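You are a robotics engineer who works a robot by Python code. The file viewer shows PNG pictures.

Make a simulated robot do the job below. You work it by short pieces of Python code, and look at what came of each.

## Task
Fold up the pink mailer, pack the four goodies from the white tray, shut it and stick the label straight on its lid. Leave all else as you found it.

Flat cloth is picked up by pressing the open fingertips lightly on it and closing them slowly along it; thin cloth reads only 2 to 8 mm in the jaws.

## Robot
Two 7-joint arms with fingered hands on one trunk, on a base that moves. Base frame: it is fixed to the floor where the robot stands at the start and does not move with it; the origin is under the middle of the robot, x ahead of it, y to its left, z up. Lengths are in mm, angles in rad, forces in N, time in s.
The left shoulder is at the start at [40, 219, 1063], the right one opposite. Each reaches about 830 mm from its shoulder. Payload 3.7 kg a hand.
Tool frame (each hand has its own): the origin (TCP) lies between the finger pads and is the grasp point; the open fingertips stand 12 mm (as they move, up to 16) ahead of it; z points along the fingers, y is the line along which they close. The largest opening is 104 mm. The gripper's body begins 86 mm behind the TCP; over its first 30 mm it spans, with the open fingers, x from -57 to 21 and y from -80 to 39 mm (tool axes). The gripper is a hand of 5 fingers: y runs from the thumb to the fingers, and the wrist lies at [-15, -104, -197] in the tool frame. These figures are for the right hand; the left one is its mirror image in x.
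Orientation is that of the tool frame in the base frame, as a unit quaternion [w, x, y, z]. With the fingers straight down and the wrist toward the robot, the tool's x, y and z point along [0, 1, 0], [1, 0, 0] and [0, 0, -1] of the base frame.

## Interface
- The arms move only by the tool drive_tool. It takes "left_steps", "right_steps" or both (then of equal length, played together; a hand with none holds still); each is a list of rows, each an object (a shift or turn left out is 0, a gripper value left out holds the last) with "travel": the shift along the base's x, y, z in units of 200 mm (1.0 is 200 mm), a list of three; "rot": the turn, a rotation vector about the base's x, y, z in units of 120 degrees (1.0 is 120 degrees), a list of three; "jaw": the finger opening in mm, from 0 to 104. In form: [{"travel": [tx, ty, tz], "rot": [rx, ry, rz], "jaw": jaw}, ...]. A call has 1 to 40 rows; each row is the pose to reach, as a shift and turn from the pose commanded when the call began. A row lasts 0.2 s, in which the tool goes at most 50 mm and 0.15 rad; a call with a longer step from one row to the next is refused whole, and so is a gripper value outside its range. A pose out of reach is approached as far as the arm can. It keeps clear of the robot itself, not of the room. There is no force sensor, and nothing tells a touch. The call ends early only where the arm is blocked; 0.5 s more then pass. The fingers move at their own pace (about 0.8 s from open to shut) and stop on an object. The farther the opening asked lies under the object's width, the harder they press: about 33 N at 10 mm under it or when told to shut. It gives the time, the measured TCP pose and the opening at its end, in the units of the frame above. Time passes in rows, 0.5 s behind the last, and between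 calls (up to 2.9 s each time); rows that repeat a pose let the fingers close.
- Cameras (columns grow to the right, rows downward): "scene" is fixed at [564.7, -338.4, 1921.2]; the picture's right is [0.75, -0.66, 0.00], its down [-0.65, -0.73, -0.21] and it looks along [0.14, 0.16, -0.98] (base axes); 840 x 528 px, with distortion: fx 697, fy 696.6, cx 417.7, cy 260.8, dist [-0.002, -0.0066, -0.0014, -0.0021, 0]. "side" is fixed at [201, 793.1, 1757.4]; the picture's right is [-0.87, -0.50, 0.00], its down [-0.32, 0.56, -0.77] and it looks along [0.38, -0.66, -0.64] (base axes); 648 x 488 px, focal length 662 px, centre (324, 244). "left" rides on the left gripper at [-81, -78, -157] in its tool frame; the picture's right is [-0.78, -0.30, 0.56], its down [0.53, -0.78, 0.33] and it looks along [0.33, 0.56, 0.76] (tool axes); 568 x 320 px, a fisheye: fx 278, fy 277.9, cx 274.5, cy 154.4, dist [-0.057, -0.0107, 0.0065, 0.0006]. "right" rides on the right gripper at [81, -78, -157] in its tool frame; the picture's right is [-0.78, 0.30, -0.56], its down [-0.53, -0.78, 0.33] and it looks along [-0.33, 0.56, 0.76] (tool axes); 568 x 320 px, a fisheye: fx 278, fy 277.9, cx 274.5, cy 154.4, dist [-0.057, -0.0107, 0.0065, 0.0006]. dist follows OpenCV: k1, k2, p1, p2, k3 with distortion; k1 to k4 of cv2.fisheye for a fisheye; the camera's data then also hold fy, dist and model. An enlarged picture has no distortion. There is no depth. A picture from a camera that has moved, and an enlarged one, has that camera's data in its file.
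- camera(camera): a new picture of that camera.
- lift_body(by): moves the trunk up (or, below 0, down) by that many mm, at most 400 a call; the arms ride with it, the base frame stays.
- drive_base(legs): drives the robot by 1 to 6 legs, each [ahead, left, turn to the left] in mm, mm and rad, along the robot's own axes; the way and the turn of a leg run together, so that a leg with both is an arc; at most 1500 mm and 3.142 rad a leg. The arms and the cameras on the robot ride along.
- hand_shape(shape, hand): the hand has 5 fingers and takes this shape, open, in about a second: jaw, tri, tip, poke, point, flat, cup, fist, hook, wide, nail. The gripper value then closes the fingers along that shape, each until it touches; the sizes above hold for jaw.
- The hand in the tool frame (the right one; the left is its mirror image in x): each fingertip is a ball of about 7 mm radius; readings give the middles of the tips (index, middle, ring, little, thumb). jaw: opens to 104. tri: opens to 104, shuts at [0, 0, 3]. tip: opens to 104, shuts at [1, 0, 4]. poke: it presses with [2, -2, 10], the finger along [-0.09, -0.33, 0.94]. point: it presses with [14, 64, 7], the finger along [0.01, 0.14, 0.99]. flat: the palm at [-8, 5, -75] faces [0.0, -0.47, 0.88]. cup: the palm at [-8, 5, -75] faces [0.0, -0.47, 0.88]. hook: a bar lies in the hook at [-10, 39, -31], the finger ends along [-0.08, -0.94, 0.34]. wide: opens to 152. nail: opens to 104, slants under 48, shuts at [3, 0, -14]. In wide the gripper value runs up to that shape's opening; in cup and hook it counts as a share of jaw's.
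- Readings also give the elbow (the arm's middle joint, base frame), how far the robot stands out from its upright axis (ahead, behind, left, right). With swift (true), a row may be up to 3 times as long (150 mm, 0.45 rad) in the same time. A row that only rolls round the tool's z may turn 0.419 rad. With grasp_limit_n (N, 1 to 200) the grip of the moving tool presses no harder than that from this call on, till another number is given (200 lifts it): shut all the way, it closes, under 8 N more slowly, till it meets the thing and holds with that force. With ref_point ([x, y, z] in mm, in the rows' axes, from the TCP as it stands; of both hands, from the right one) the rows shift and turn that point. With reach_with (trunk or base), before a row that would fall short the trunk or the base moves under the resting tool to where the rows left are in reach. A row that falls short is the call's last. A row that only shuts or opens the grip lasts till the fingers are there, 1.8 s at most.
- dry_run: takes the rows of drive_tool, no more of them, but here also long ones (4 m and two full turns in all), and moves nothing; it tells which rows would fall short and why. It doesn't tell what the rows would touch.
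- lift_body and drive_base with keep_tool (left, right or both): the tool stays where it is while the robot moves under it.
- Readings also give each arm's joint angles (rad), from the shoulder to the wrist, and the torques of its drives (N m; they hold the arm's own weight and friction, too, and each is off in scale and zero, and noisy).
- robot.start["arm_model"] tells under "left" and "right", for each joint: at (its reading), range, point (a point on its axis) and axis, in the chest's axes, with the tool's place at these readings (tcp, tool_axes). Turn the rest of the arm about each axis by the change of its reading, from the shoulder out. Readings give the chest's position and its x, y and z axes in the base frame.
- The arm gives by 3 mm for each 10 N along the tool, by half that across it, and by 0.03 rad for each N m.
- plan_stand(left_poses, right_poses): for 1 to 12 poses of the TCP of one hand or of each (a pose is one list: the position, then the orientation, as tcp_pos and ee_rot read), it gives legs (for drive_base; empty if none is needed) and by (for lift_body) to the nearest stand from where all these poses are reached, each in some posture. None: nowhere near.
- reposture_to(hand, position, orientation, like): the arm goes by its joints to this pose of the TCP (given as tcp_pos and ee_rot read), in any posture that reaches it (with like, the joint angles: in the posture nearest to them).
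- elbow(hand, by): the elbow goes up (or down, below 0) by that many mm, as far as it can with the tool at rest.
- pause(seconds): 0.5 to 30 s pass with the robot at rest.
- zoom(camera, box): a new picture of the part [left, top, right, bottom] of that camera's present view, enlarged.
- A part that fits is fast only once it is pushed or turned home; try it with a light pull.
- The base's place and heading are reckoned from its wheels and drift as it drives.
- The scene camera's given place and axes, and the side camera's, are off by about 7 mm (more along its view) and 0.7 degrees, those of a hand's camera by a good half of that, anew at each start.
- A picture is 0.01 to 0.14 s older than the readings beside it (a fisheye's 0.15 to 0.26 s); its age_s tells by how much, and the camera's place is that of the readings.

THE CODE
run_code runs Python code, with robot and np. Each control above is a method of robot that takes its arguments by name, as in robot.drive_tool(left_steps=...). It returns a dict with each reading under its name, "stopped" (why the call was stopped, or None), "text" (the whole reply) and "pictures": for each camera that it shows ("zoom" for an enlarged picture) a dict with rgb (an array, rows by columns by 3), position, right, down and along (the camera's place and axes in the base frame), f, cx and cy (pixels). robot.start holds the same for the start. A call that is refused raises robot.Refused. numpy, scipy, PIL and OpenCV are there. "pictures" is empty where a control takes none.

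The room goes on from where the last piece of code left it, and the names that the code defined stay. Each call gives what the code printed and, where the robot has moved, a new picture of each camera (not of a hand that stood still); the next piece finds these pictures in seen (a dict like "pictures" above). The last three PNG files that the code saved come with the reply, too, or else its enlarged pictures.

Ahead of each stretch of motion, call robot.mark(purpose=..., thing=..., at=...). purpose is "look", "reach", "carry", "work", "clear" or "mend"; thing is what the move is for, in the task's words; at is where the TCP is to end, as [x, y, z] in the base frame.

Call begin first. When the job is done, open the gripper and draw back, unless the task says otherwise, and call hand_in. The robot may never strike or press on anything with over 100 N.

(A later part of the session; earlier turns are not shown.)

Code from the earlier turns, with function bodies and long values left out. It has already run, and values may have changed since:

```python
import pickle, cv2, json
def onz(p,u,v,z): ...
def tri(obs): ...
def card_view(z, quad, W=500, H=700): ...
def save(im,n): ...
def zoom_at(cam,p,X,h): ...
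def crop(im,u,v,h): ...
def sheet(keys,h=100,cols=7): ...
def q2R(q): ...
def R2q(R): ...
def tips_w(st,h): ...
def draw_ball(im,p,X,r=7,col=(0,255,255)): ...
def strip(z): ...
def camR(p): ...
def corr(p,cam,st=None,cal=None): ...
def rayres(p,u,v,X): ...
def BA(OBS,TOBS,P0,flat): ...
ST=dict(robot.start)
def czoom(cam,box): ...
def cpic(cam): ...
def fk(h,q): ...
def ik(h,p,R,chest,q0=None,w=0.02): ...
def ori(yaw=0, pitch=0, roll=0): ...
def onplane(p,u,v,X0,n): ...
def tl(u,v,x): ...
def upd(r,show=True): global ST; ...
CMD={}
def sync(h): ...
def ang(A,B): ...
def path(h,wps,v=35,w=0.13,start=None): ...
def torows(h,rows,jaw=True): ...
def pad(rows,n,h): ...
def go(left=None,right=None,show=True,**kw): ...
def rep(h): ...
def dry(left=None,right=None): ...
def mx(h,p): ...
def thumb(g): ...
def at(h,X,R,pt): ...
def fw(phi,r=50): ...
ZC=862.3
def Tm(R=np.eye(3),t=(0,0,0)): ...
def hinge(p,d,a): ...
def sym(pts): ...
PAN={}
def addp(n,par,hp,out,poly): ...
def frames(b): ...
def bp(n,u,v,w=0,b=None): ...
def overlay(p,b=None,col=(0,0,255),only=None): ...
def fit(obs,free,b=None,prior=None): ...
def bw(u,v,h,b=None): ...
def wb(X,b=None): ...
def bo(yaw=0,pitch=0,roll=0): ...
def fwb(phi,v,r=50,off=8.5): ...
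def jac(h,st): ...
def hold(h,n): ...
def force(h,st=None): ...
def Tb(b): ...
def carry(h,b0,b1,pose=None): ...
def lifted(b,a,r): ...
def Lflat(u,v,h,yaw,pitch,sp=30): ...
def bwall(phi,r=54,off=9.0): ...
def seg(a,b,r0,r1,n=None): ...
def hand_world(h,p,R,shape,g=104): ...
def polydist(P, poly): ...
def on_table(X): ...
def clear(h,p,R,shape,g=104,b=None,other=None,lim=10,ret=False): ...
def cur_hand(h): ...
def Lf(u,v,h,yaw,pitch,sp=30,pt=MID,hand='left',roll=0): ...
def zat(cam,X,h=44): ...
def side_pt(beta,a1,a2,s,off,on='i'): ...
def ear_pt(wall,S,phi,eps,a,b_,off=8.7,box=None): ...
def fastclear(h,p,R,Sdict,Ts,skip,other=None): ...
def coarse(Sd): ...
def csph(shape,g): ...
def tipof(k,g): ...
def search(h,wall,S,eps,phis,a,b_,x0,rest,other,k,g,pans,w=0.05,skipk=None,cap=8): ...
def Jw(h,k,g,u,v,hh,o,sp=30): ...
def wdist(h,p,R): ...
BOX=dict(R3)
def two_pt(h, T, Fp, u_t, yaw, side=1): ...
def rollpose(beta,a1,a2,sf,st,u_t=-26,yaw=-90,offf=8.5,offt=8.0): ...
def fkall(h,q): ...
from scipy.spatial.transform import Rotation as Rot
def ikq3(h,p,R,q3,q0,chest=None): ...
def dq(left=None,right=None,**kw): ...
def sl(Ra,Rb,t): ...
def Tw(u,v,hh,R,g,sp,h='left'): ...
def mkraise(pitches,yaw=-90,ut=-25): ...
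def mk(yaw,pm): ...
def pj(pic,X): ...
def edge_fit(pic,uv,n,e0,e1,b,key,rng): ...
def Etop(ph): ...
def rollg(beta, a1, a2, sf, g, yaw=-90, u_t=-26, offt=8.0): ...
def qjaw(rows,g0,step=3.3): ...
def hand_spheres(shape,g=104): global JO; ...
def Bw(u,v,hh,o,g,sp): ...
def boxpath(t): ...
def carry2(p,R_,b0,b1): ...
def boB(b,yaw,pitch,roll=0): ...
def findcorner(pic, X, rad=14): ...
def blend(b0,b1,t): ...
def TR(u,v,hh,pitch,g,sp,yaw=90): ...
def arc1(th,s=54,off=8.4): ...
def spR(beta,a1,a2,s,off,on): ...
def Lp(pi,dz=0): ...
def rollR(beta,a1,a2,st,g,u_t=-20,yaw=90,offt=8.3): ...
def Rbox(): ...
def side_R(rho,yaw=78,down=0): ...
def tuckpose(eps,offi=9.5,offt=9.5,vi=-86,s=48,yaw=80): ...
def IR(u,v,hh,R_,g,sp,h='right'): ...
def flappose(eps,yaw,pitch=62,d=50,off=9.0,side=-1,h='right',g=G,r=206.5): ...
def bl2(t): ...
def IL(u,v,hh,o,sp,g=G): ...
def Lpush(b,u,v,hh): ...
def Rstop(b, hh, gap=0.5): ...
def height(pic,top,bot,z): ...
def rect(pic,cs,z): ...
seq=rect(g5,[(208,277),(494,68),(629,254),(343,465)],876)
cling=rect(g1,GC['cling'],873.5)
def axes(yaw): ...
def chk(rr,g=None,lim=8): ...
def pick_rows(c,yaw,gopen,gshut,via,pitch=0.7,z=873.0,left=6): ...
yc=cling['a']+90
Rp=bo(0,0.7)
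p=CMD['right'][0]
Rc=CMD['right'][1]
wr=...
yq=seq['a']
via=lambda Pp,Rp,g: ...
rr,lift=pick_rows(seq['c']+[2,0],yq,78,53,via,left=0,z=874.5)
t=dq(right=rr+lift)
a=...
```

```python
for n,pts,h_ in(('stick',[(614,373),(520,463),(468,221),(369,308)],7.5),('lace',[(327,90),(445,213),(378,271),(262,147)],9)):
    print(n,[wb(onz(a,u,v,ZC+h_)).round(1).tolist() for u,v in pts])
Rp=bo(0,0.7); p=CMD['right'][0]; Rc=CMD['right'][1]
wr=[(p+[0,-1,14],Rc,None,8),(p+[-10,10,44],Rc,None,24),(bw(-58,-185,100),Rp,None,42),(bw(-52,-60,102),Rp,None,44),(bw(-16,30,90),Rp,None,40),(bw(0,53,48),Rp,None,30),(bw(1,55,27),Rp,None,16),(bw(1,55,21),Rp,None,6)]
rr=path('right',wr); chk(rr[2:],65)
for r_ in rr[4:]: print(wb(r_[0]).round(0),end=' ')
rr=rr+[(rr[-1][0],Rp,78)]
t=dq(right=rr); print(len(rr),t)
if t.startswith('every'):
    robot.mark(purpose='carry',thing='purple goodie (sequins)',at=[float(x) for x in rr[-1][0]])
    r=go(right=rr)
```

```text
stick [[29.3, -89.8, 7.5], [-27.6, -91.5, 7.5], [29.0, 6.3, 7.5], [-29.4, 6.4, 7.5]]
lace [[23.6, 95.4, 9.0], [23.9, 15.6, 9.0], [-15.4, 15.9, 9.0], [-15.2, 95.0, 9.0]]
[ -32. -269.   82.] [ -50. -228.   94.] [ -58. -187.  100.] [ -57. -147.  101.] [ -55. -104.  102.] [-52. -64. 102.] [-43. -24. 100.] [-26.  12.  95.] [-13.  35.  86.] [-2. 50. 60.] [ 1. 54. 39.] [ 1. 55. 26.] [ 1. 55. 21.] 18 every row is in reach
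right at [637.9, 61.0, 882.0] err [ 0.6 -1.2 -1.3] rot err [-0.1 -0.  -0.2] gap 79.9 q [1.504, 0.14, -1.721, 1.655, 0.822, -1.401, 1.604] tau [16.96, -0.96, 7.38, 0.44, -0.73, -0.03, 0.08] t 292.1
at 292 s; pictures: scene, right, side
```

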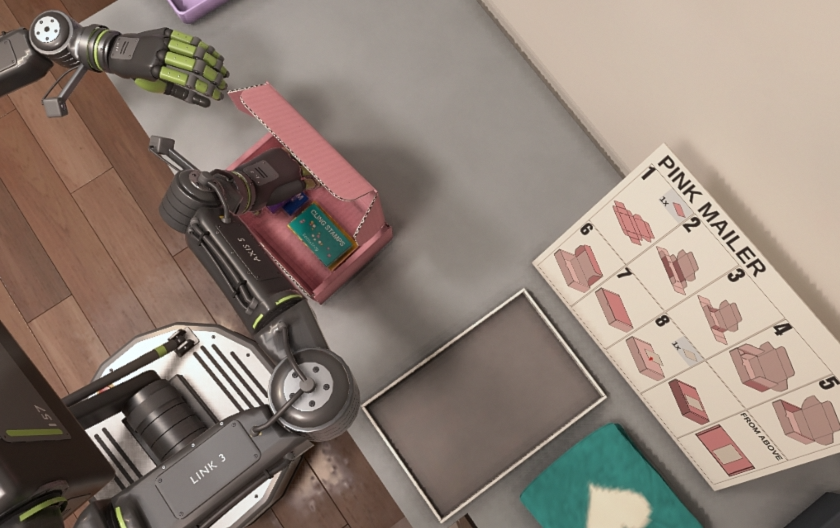

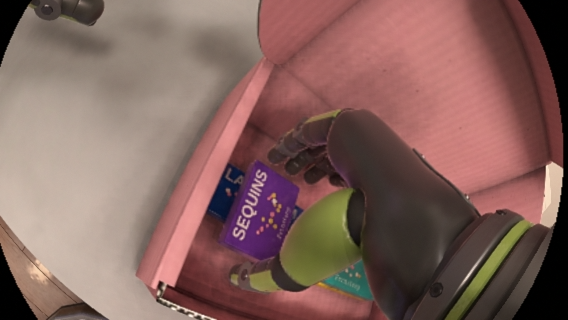

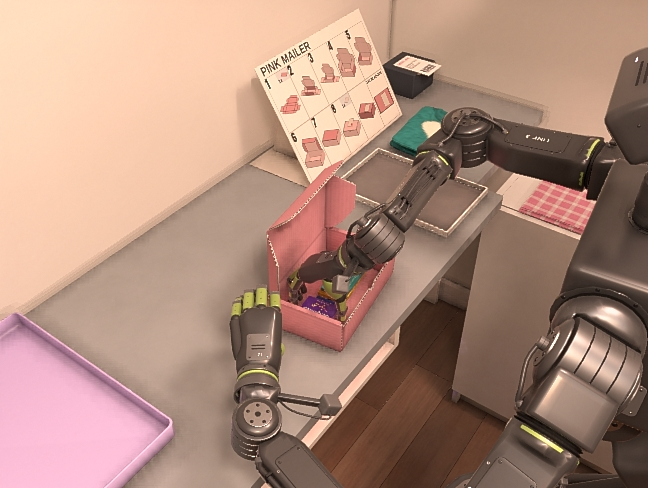

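```python
for h in('right',): print([ (j['range']) for j in robot.start['arm_model'][h]['joints']] if 'joints' in robot.start['arm_model'][h] else robot.start['arm_model'][h])
z1=zat('scene',bw(45,115,190),h=40); z2=zat('scene',bw(45,-105,170),h=45); z3=zat('side',bw(45,0,170),h=70)
save(overlay(z1),'a.png'); save(overlay(z2),'b.png'); save(overlay(z3),'c.png')
print(PAN['tuck'][3],PAN['lid'][3],PAN['F'][3])
```

```text
{'at': [1.41948, 0.87109, -0.8964, 2.13733, -1.97903, 1.82806, -2.09911], 'range': [[-1.15192, 2.96706], [-0.40143, 2.56563], [-2.56563, 2.56563], [0.03491, 2.51327], [-2.86234, 2.86234], [-2.00713, 2.00713], [-3.00197, 3.00197]], 'point': [[38.3, -150.7, 0.6], [38.3, -219.2, 0.6], [98.8, -292.0, -8.5], [253.9, -451.8, -19.3], [294.0, -381.1, 31.4], [340.9, -214.8, 130.4], [374.1, -214.8, 86.6]], 'axis': [[0.0, -1.0, 0.0], [-0.1491, 0.0, -0.9888], [0.6367, -0.7651, -0.0961], [-0.3559, -0.4021, 0.8436], [0.2354, 0.835, 0.4974], [-0.6888, 0.5044, -0.5207], [0.6032, 0.0002, -0.7976]], 'slides': [False, False, False, False, False, False, False], 'tcp': [445.7, -199.8, -66.6], 'tool_axes': [[0.0001, 1.0, 0.0004], [1.0, -0.0002, 0.0017], [0.0017, 0.0004, -1.0]]}
[[ 287.7  100.2    0. ]
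 [ 329.   100.2    0. ]
 [ 343.    94.     0. ]
 [ 349.8   79.     0. ]
 [ 349.8  -79.     0. ]
 [ 343.   -94.     0. ]
 [ 329.  -100.2    0. ]
 [ 287.7 -100.2    0. ]] [[ 144.5  105.5    0. ]
 [ 287.7  105.     0. ]
 [ 287.7 -105.     0. ]
 [ 144.5 -105.5    0. ]] [[ -76.   113.5    0. ]
 [-142.4  113.5    0. ]
 [-142.4   11.     0. ]
 [-135.     8.     0. ]
 [-132.     2.     0. ]
 [-132.    -2.     0. ]
 [-135.    -8.     0. ]
 [-142.4  -11.     0. ]
 [-142.4 -113.5    0. ]
 [ -76.  -113.5    0. ]]
at 292 s; pictures: a.png, b.png, c.png
```

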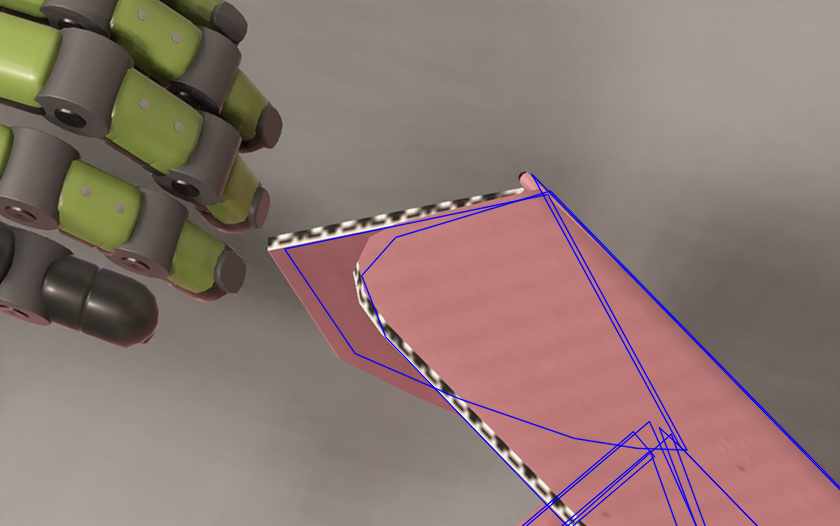

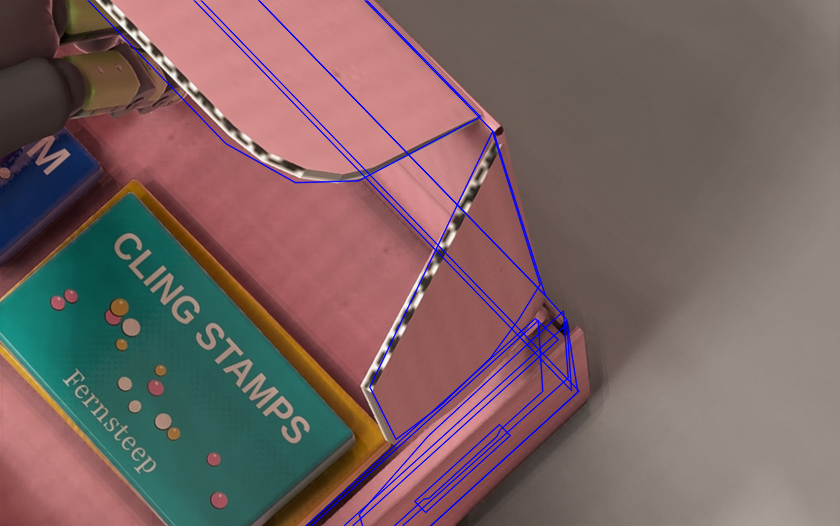

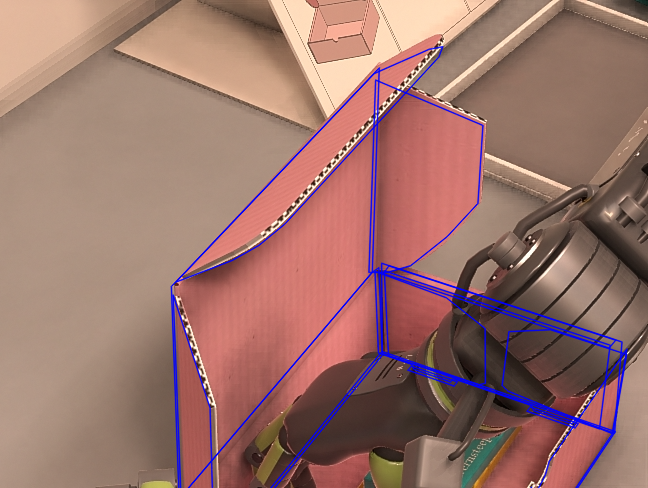

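```python
pl=cpic('left'); u,v=pj(pl,bp('lid',287.7,105,-1.2)); print(u,v)
l1=czoom('left',[u-25,v-45,u+95,v+75]); save(cv2.resize(overlay(l1),None,fx=2,fy=2),'a.png')
z4=zat('side',bp('lid',287.7,105),h=22); save(overlay(z4),'b.png')
z5=zat('side',bp('lid',287.7,-105),h=22); save(overlay(z5),'c.png')
```

```text
257.05157882994814 95.71917872244781
at 292 s; pictures: a.png, b.png, c.png
```

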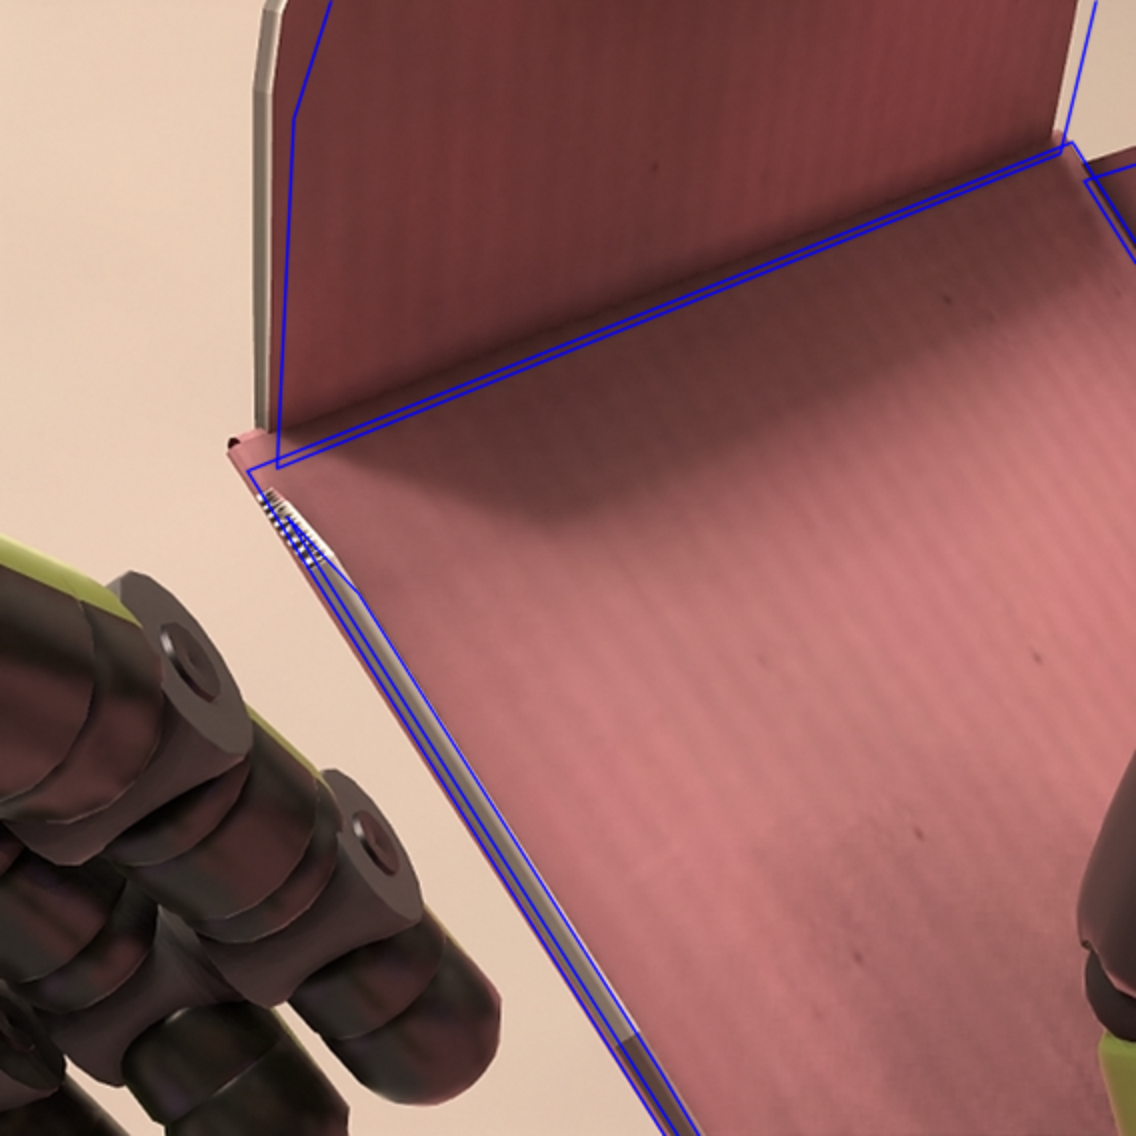

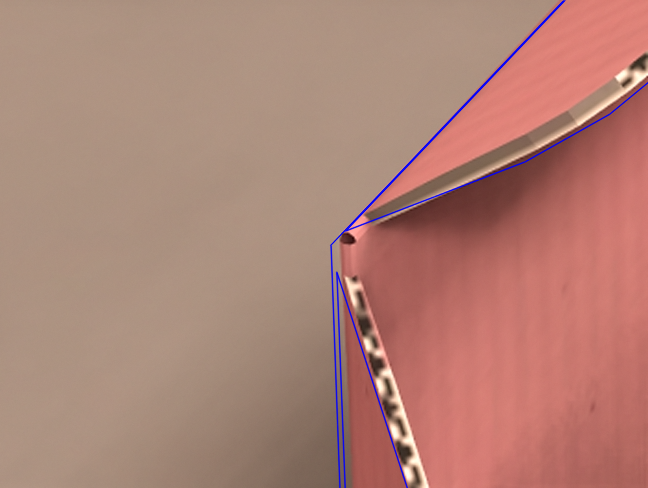

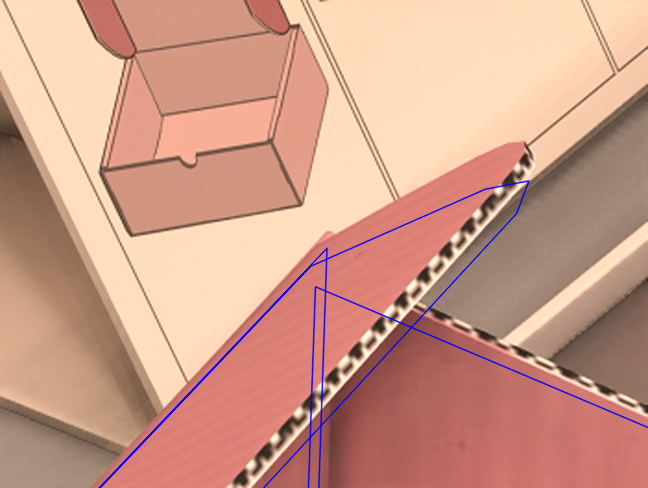

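```python
CLt,e1=tri([(z1,523,177),(z4,347,238),(l1,117,221.5)]); CRt,e2=tri([(z2,499,131),(z5,329,238),(l1,529,68)])
print(wb(CLt).round(1),e1,wb(CRt).round(1),e2,'model',wb(bp('lid',287.7,105,-1.2)).round(1),wb(bp('lid',287.7,-105,-1.2)).round(1),'hinge',wb(bp('lid',144.5,0,-1.2)).round(1))
print(tri([(z1,523,177),(l1,117,221.5)])[0]-CLt,tri([(z2,499,131),(l1,529,68)])[0]-CRt)
z6=zat('scene',bw(76,-110,60),h=22); save(overlay(z6),'a.png')
u,v=pj(pl,bp('lid',144.5,105,-1.2)); l2=czoom('left',[u-25,v-95,u+95,v+25]); save(cv2.resize(overlay(l2),None,fx=2,fy=2),'b.png')
z7=zat('side',bw(76,-105,68),h=22); save(overlay(z7),'c.png')
```

```text
[ 68.5 104.4 211.5] [0.7, 0.8, 1.1] [  71.4 -105.2  210.8] [0.4, 0.9, 1.1] model [ 71.9 104.4 209.1] [  71.9 -104.4  209.1] hinge [77.6 -0.  66.9]
[ 0.5 -0.1  0.3] [ 0.5 -0.2  0.4]
at 292 s; pictures: a.png, b.png, c.png
```

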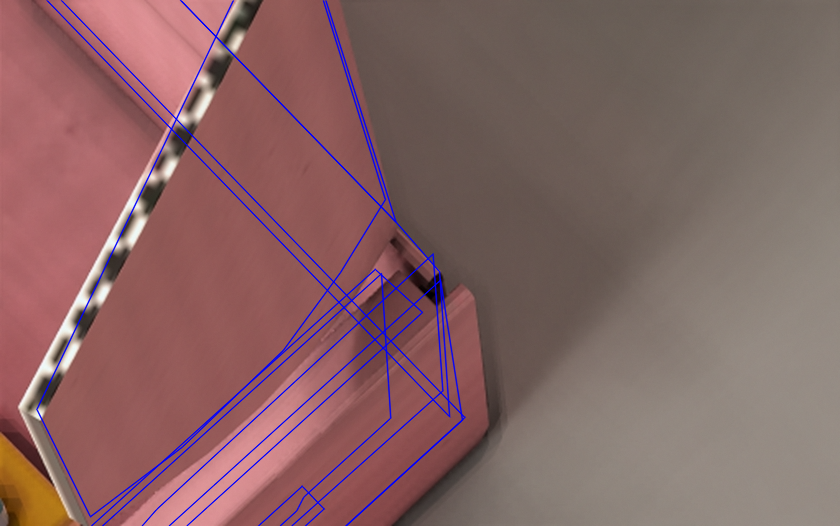

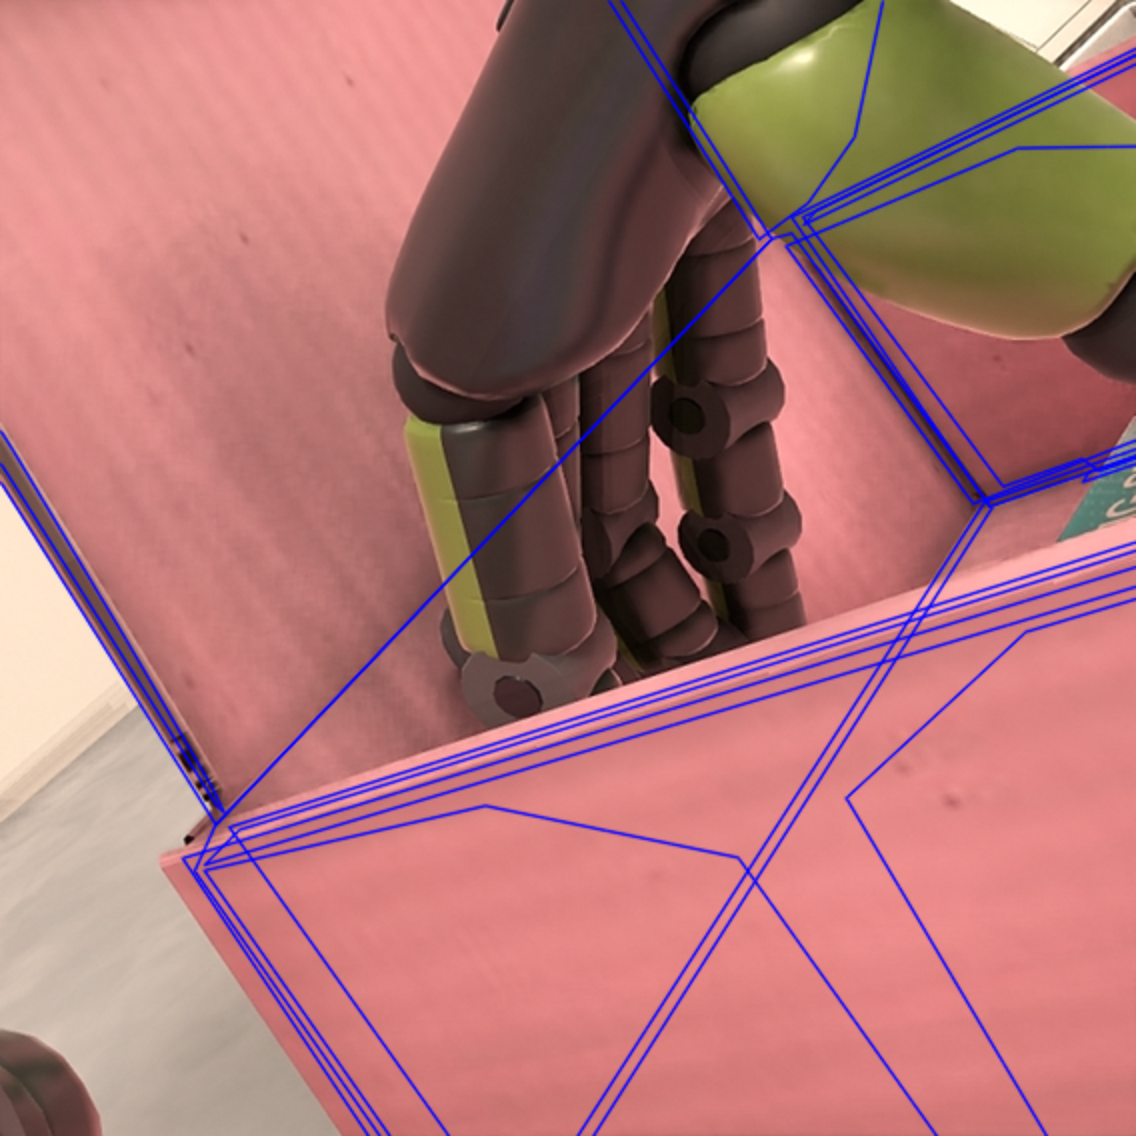

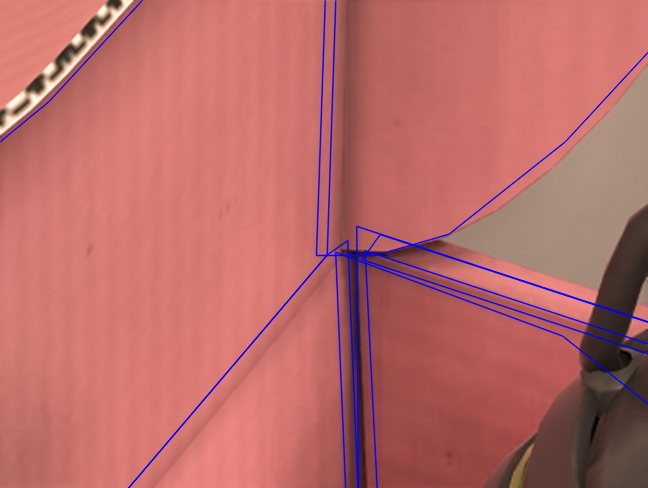

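```python
SC=0.999
BOX.update(x=637.0,y=6.8,yaw=2.4,lid=4.6,dL=50,dR=73,tuck=49)
print(wb(CLt).round(1),wb(CRt).round(1),'model',wb(bp('lid',287.7,105,-1.2)).round(1),wb(bp('lid',144.5,0,-1.2)).round(1))
GC_=50.0
def cornerpose(h,gam,rho=45,tau=18,psi=15,vt=108.5,pre=0,out=0,b=None,g=GC_):
    """fingers astride the lid's top fold, thumb on the dust flap; gam: true lid tilt"""
    b=b or BOX; ga=np.radians(gam); Hh=wb(bp('lid',144.5,0,-1.2,b=b),b)
    er=np.array([-np.sin(ga),0,np.cos(ga)]); eb=np.array([np.cos(ga),0,np.sin(ga)]); ein=np.array([0,1.,0])
    ro=np.radians(rho); y0=np.sin(ro)*eb+np.cos(ro)*er
    M=np.array([np.cross(y0,ein),y0,ein]).T
    M=Rot.from_rotvec(-y0*np.radians(psi)).as_matrix()@M@Rot.from_euler('x',tau,degrees=True).as_matrix()
    Mi=Hh+143.8*er+(8.3*eb-0.5*er)-pre*(np.sin(np.radians(25))*eb+np.cos(np.radians(25))*er)
    p=Mi-M@tipof('m',g); T=p+M@tipof('t',g); p[1]+=-(vt+out)-T[1]
    if h=='left': D=np.diag([1,-1,1.]); p=D@p; M=D@M@np.diag([-1,1,1.])
    Rz=Rot.from_euler('z',b['yaw'],degrees=True).as_matrix()
    return bw(*p,b=b),Rz@M,g
def lidc(X,gam,b=None):
    b=b or BOX; ga=np.radians(gam); d=wb(X,b)-wb(bp('lid',144.5,0,-1.2,b=b),b)
    return np.array([-np.sin(ga)*d[0]+np.cos(ga)*d[2],-(np.cos(ga)*d[0]+np.sin(ga)*d[2]),d[1]])
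def bestq(h,p,R_,q0):
    rg=np.array(robot.start['arm_model'][h]['range']); out=[]
    for q3 in np.linspace(-2.4,0.3,19):
        q,res,el=ikq3(h,p,R_,q3,np.array(q0))
        if res<1e-3: out.append((round(float(np.minimum(q-rg[:,0],rg[:,1]-q).min()),2),q.round(2).tolist(),el.round(0).tolist()))
    return max(out) if out else None
for psi in(0,15,25):
    for gam in(3,55):
        for h in('right','left'):
            p,R_,g=cornerpose(h,gam,psi=psi)
            if h=='right': print(psi,gam,'tips r,d,v',[lidc(p+R_@mx(h,tipof(k,g)),gam).round(0).tolist() for k in 'imrt'],'wrist',wb(p+R_@mx(h,[-15,-104,-197])).round(0))
            print('   ',h,round(wdist(h,p,R_)),bestq(h,p,R_,[0.6,0.9,-0.8,1.6,2.2,-0.9,-1.2]))
```

```text
[ 70.6 104.  211.5] [  71.4 -105.6  210.8] model [ 70.8 104.9 210.1] [78.  -0.  67.2]
0 3 tips r,d,v [[155.0, 4.0, -88.0], [143.0, -8.0, -87.0], [133.0, -21.0, -91.0], [108.0, 42.0, -108.0]] wrist [  37. -320.  158.]
    right 532 (0.7, [0.76, 0.3, -0.15, 1.17, 2.09, -1.31, -0.53], [404.0, -309.0, 944.0])
    left 508 (0.75, [0.67, 0.37, -0.15, 1.31, 2.11, -1.2, -0.5], [381.0, 333.0, 931.0])
0 55 tips r,d,v [[155.0, 4.0, -88.0], [143.0, -8.0, -87.0], [133.0, -21.0, -91.0], [108.0, 42.0, -108.0]] wrist [ -19. -320.   91.]
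    right 502 (0.48, [0.5, 0.35, -0.15, 1.35, 2.29, -1.53, -1.51], [343.0, -325.0, 900.0])
    left 478 (0.54, [0.42, 0.41, -0.15, 1.47, 2.32, -1.41, -1.53], [318.0, 346.0, 893.0])
15 3 tips r,d,v [[155.0, 4.0, -87.0], [143.0, -8.0, -91.0], [134.0, -20.0, -99.0], [112.0, 46.0, -109.0]] wrist [  -8. -317.  199.]
    right 480 (0.87, [0.7, 0.5, -0.3, 1.47, 2.0, -0.99, -0.37], [376.0, -363.0, 947.0])
    left 455 (0.87, [0.62, 0.58, -0.3, 1.59, 1.99, -0.87, -0.32], [354.0, 389.0, 944.0])
15 55 tips r,d,v [[155.0, 4.0, -87.0], [143.0, -8.0, -91.0], [134.0, -20.0, -99.0], [112.0, 46.0, -109.0]] wrist [ -79. -317.   80.]
    right 454 (0.68, [0.29, 0.3, 0.0, 1.6, 2.18, -1.3, -1.5], [288.0, -310.0, 867.0])
    left 430 (0.66, [0.21, 0.34, 0.0, 1.71, 2.2, -1.19, -1.52], [263.0, 327.0, 863.0])
25 3 tips r,d,v [[154.0, 3.0, -87.0], [143.0, -8.0, -94.0], [135.0, -19.0, -104.0], [114.0, 48.0, -108.0]] wrist [ -37. -307.  224.]
    right 446 (0.87, [0.72, 0.66, -0.45, 1.64, 1.89, -0.77, -0.21], [364.0, -404.0, 970.0])
    left 421 (0.76, [0.74, 0.83, -0.6, 1.75, 1.97, -0.55, -0.17], [343.0, 448.0, 998.0])
25 55 tips r,d,v [[154.0, 3.0, -87.0], [143.0, -8.0, -94.0], [135.0, -19.0, -104.0], [114.0, 48.0, -108.0]] wrist [-116. -307.   74.]
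    right 423 (0.68, [0.17, 0.31, 0.0, 1.75, 2.19, -1.09, -1.56], [251.0, -315.0, 857.0])
    left 400 (0.66, [0.08, 0.35, 0.0, 1.84, 2.2, -0.98, -1.59], [226.0, 329.0, 855.0])
at 292 s; pictures: none, as the robot has not moved
```

```python
GC_=52.0
def cornerpose(h,gam,rho=33,tau=30,psi=10,vt=109,pre=0,out=0,back=0,el=27,b=None,g=GC_):
    """fingers astride the lid's top fold, thumb on the dust flap; gam: true lid tilt"""
    b=b or BOX; ga=np.radians(gam); Hh=wb(bp('lid',144.5,0,-1.2,b=b),b)
    er=np.array([-np.sin(ga),0,np.cos(ga)]); eb=np.array([np.cos(ga),0,np.sin(ga)]); ein=np.array([0,1.,0])
    ro=np.radians(rho); y0=np.sin(ro)*eb+np.cos(ro)*er
    M=np.array([np.cross(y0,ein),y0,ein]).T
    M=Rot.from_rotvec(-y0*np.radians(psi)).as_matrix()@M@Rot.from_euler('x',tau,degrees=True).as_matrix()
    Mi=Hh+143.8*er+8.3*(np.cos(np.radians(el))*eb+np.sin(np.radians(el))*er)-pre*y0+back*eb
    p=Mi-M@tipof('m',g); T=p+M@tipof('t',g); p[1]+=-(vt+out)-T[1]
    if h=='left': D=np.diag([1,-1,1.]); p=D@p; M=D@M@np.diag([-1,1,1.])
    Rz=Rot.from_euler('z',b['yaw'],degrees=True).as_matrix()
    return bw(*p,b=b),Rz@M,g
G0=2.8
for gam in(G0,50):
    for h in('right','left'):
        p,R_,g=cornerpose(h,gam); b=dict(BOX); b.update(lid=gam+1.7,dL=94,dR=94,tuck=62)
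        print(gam,h,[lidc(p+R_@mx(h,tipof(k,g)),gam).round(0).tolist() for k in 'imrt'],'wrist',wb(p+R_@mx(h,[-15,-104,-197])).round(0),round(wdist(h,p,R_)),clear(h,p,R_,'jaw',g,b=b,lim=6),bestq(h,p,R_,[0.6,0.9,-0.8,1.6,2.2,-0.9,-1.2]))
Rr0=CMD['right'][1]; pR,RRc,_=cornerpose('right',G0,out=30,pre=-7,back=1); pL,RLc,_=cornerpose('left',G0,out=42,pre=-6,back=4)
wr=[(bw(0,54,42),Rr0,78,20),(bw(-16,44,86),Rr0,76,42),(bw(-62,-25,112),sl(Rr0,RRc,0.12),64,44),(bw(-66,-125,146),sl(Rr0,RRc,0.48),GC_,44),(bw(-12,-168,180),sl(Rr0,RRc,0.85),GC_,40),(pR+bw(-2,-18,2)-bw(0,0,0),RRc,GC_,30),(pR,RRc,GC_,18)]
rr=qjaw(path('right',wr,w=0.14),78); rr=[(p,R_,GC_ if j<GC_+3.4 else j) for p,R_,j in rr]
wl=[(bw(26,186,165),sl(CMD['left'][1],RLc,0.65),GC_,30),(pL+bw(0,14,0)-bw(0,0,0),RLc,GC_,25),(pL,RLc,GC_,14)]
rl=path('left',wl,w=0.11); rl=[tuple(CMD['left'])]*(len(rr)-len(rl))+rl
for i,(l,r) in enumerate(zip(rl,rr)):
    print(i,wb(r[0]).round(0),round(r[2]),round(wdist('right',r[0],r[1])),clear('right',r[0],r[1],'jaw',r[2],other=hand_world('left',l[0],l[1],'jaw',GC_),lim=10),'|',wb(l[0]).round(0),clear('left',l[0],l[1],'jaw',GC_,lim=10))
print(dq(left=rl,right=rr)); print(ST['left_elbow'] if 'left_elbow' in ST else [k for k in ST])
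```

```text
2.8 right [[157.0, 7.0, -74.0], [148.0, -7.0, -77.0], [141.0, -22.0, -83.0], [109.0, 38.0, -109.0]] wrist [  36. -316.  219.] 519 t/dR:-1 m/tuck:0 m/lid:0 i/tuck:0 (0.73, [0.85, 0.41, -0.3, 1.25, 2.0, -1.28, -0.6], [415.0, -338.0, 973.0])
2.8 left [[157.0, 7.0, 74.0], [148.0, -7.0, 77.0], [141.0, -22.0, 83.0], [109.0, 38.0, 109.0]] wrist [ 36. 316. 219.] 494 t/dL:-1 m/tuck:0 m/lid:0 i/tuck:0 (0.84, [0.78, 0.49, -0.3, 1.39, 2.01, -1.17, -0.55], [394.0, 365.0, 964.0])
50 right [[157.0, 7.0, -74.0], [148.0, -7.0, -77.0], [141.0, -22.0, -83.0], [109.0, 38.0, -109.0]] wrist [ -62. -316.  139.] 445 t/dR:-1 m/lid:0 m/tuck:0 i/tuck:0 (0.73, [0.42, 0.45, -0.15, 1.65, 2.14, -1.25, -1.48], [317.0, -353.0, 898.0])
50 left [[157.0, 7.0, 74.0], [148.0, -7.0, 77.0], [141.0, -22.0, 83.0], [109.0, 38.0, 109.0]] wrist [-62. 316. 139.] 421 t/dL:-1 m/lid:0 m/tuck:0 i/tuck:0 (0.73, [0.33, 0.36, 0.0, 1.75, 1.99, -1.28, -1.39], [297.0, 332.0, 877.0])
0 [ 1. 54. 38.] 78 439 m/lid:9 | [ 16. 192. 113.] 
1 [-9. 49. 73.] 78 425  | [ 16. 192. 113.] 
2 [-29.  31.  95.] 73 391  | [ 16. 192. 113.] 
3 [-55.  -5. 106.] 67 340  | [ 16. 192. 113.] 
4 [-62. -36. 116.] 63 310  | [ 16. 192. 113.] 
5 [-64. -64. 125.] 63 294  | [ 16. 192. 113.] 
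6 [-65. -90. 132.] 57 290  | [ 16. 192. 113.] 
7 [ -66. -112.  140.] 57 297  | [ 16. 192. 113.] 
8 [ -66. -128.  148.] 52 311  | [ 16. 192. 113.] 
9 [ -60. -142.  156.] 52 336  | [ 17. 191. 125.] 
10 [ -47. -154.  163.] 52 369  | [ 19. 190. 138.] 
11 [ -31. -164.  171.] 52 407  | [ 22. 188. 151.] 
12 [ -13. -168.  179.] 52 444  | [ 26. 186. 164.] 
13 [  12. -164.  191.] 52 478  | [ 37. 178. 181.] 
14 [  42. -154.  203.] 52 513  | [ 53. 163. 198.] 
15 [  55. -141.  207.] 52 533  | [ 60. 149. 205.] 
16 [  57. -125.  205.] 52 530 i/tuck:6 m/lid:8 m/tuck:9 | [ 60. 137. 205.] t/dL:8
every row is in reach
[255.4, 473.7, 976.5]
at 292 s; pictures: scene, side
```

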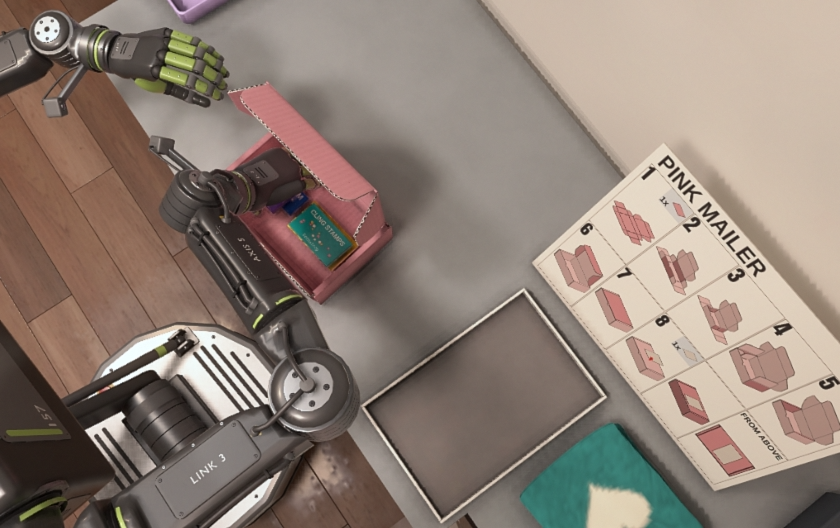

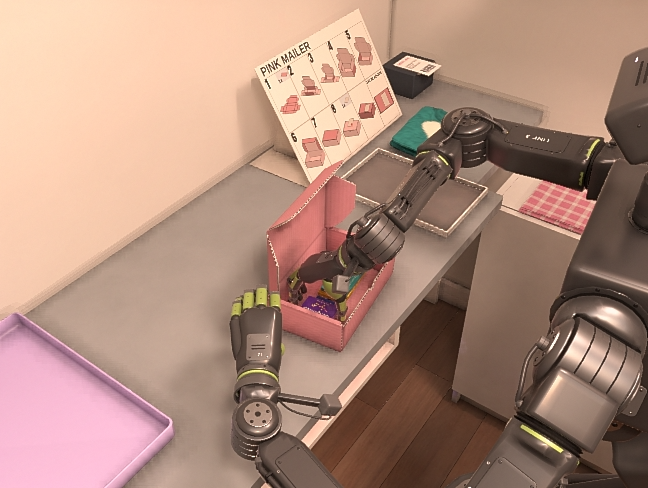

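```python
robot.mark(purpose='reach',thing='lid and dust flaps of the pink mailer',at=[float(x) for x in rr[-1][0]])
r=go(left=rl,right=rr,grasp_limit_n=200)
print(ST['left_elbow'],ST['right_elbow'])
for h in('left','right'): print([lidc(x,G0).round(1).tolist() for x in tips_w(ST,h)[[0,1,4]]]); force(h)
pl=cpic('left'); pr=cpic('right')
save(np.vstack([cv2.resize(overlay(pl),None,fx=2,fy=2),cv2.resize(overlay(pr),None,fx=2,fy=2)]),'a.png')
a=zat('scene',bw(30,0,130),h=120); save(overlay(a),'b.png')
```

```text
left at [687.3, 144.6, 1068.4] err [-3.5 -1.2  1.4] rot err [0.  0.  0.1] gap 52.5 q [0.916, 0.756, -0.632, 1.335, 2.424, -1.056, -0.738] tau [15.95, 2.11, 7.09, 3.7, 1.02, 0.26, 0.19] t 296.0
right at [698.7, -116.9, 1069.0] err [-0.5 -1.6  1.2] rot err [0.1 0.1 0.2] gap 51.0 q [1.033, 0.658, -0.742, 1.196, 2.466, -1.129, -0.791] tau [16.69, 2.42, 6.19, 3.09, 0.89, 0.37, 0.03] t 296.0
[377.8, 425.0, 1017.5] [409.8, -402.8, 1028.2]
[[163.9, 3.0, 114.4], [154.2, -11.9, 117.8], [115.5, 34.2, 151.1]]
left wrist residual [0.27, 0.01, -0.11] min-norm F [-0.4 -0.2  1.2]
[[163.3, 2.3, -106.4], [154.3, -12.4, -109.0], [116.1, 33.5, -140.6]]
right wrist residual [0.17, 0.14, -0.09] min-norm F [0.4 0.1 0.9]
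at 296 s; pictures: scene, right, left, side, a.png, b.png
```

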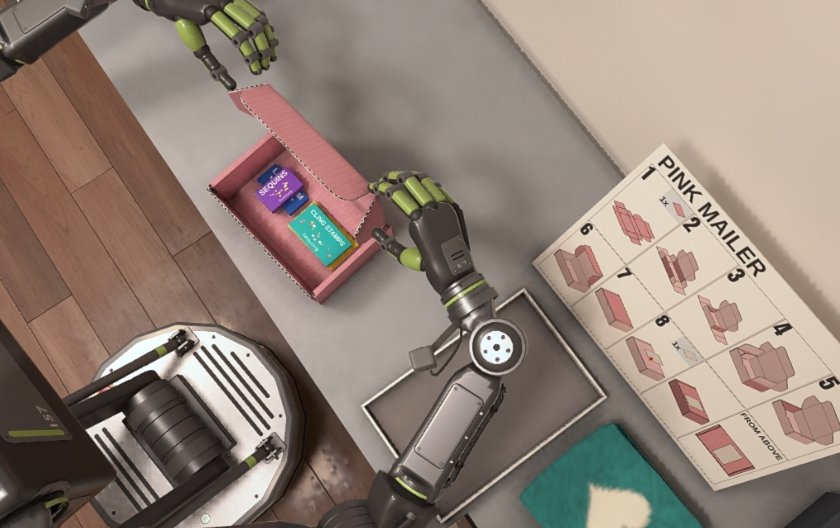

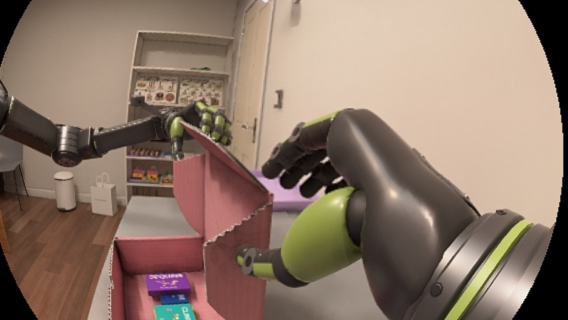

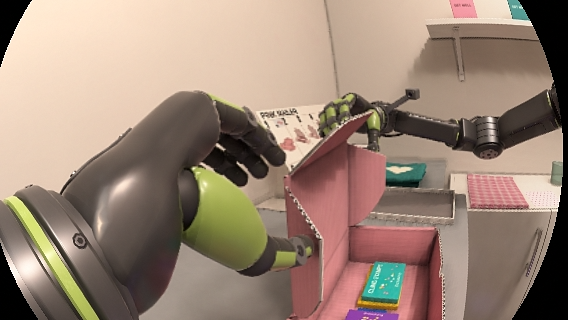

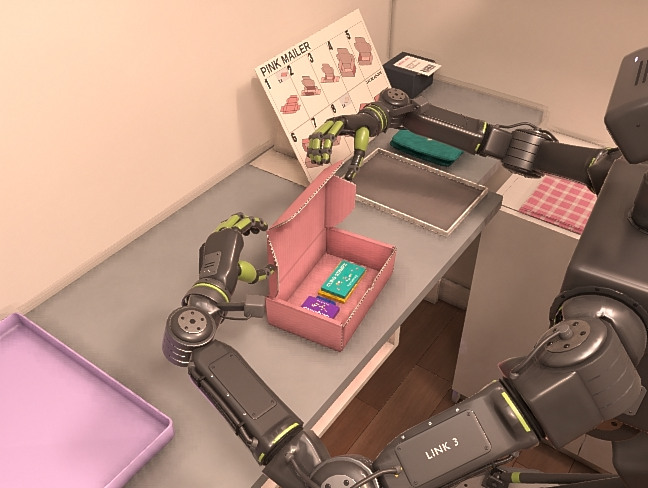

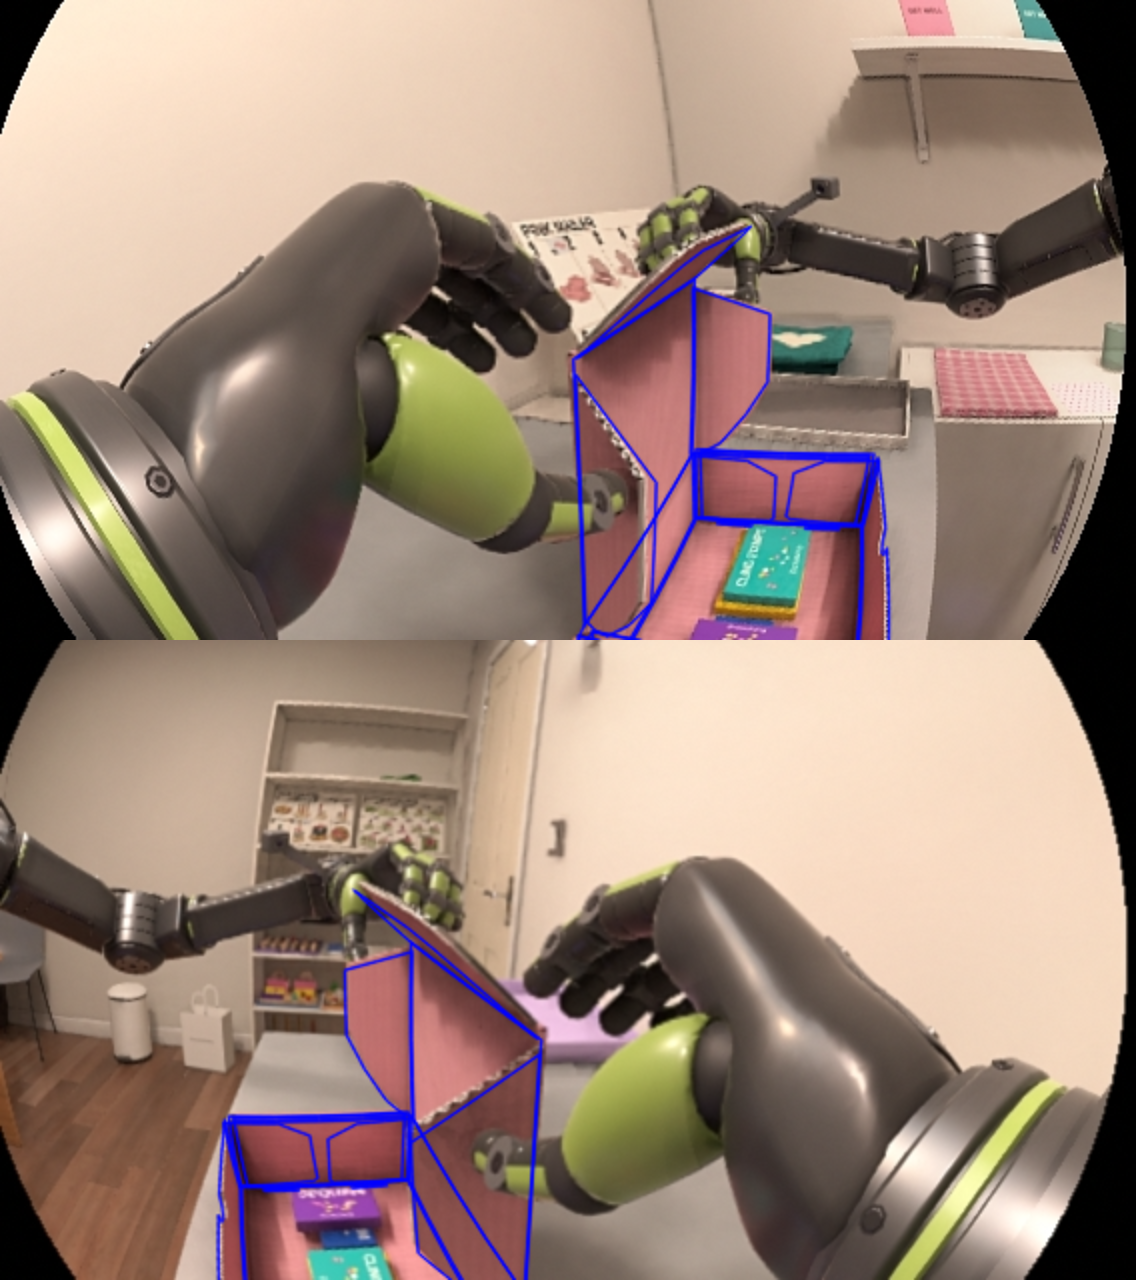

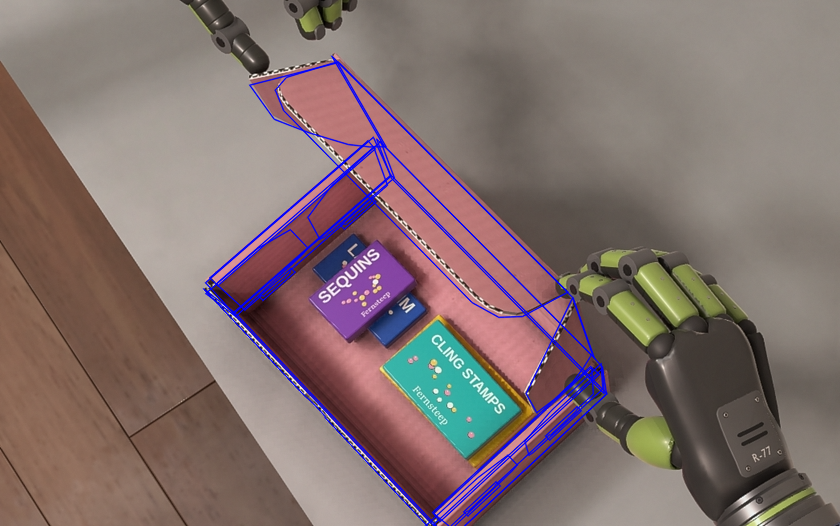

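```python
rl=[cornerpose('left',G0,out=o,pre=p_,back=k) for o,p_,k in[(36,-2.5,5),(28,-2,4),(19,-1,3),(11,0.5,2.5),(4,2,2.5),(-0.5,3,2.5)]]
rr=[cornerpose('right',G0,out=o,pre=p_,back=k) for o,p_,k in[(27,-3.5,0.5),(22,-2,0.5),(16,-1,0),(10,0.5,0),(4,2,0),(-1,3,0)]]
t=dq(left=rl,right=rr); print(t)
if t.startswith('every'):
    robot.mark(purpose='work',thing='dust flaps of the pink mailer',at=[float(x) for x in rr[-1][0]])
    r=go(left=rl,right=rr)
    for h in('left','right'): print([lidc(x,G0).round(1).tolist() for x in tips_w(ST,h)[[0,1,4]]]); force(h)
    BOX.update(dL=94,dR=94,tuck=62)
    pl=czoom('left',[220,100,460,320]); pr=czoom('right',[100,100,340,320])
    save(np.hstack([overlay(pl),overlay(pr)]),'a.png')
    a=zat('scene',bw(30,0,130),h=120); save(overlay(a),'b.png')
```

```text
every row is in reach
left at [685.6, 102.2, 1060.4] err [-0.9 -0.9  1.2] rot err [0.  0.  0.1] gap 52.7 q [0.899, 0.705, -0.658, 1.408, 2.365, -0.956, -0.703] tau [16.16, 0.82, 6.46, 4.07, 0.91, 0.29, 0.19] t 297.7
right at [691.6, -86.5, 1059.9] err [-0.3 -1.9  0.8] rot err [ 0.1  0.1 -0.1] gap 52.3 q [0.997, 0.63, -0.752, 1.267, 2.431, -1.049, -0.777] tau [15.74, 0.63, 5.74, 3.91, 0.65, 0.23, 0.02] t 297.7
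[[156.1, 6.8, 72.1], [146.3, -8.0, 75.5], [107.3, 40.2, 107.8]]
left wrist residual [0.22, 0.0, -0.11] min-norm F [-0.3 -0.1  1. ]
[[156.5, 8.3, -74.9], [145.5, -6.2, -78.4], [108.0, 39.7, -111.2]]
right wrist residual [-0.03, -0.01, -0.1] min-norm F [ 0.  -0.  -0.2]
at 298 s; pictures: scene, right, left, side, a.png, b.png
```

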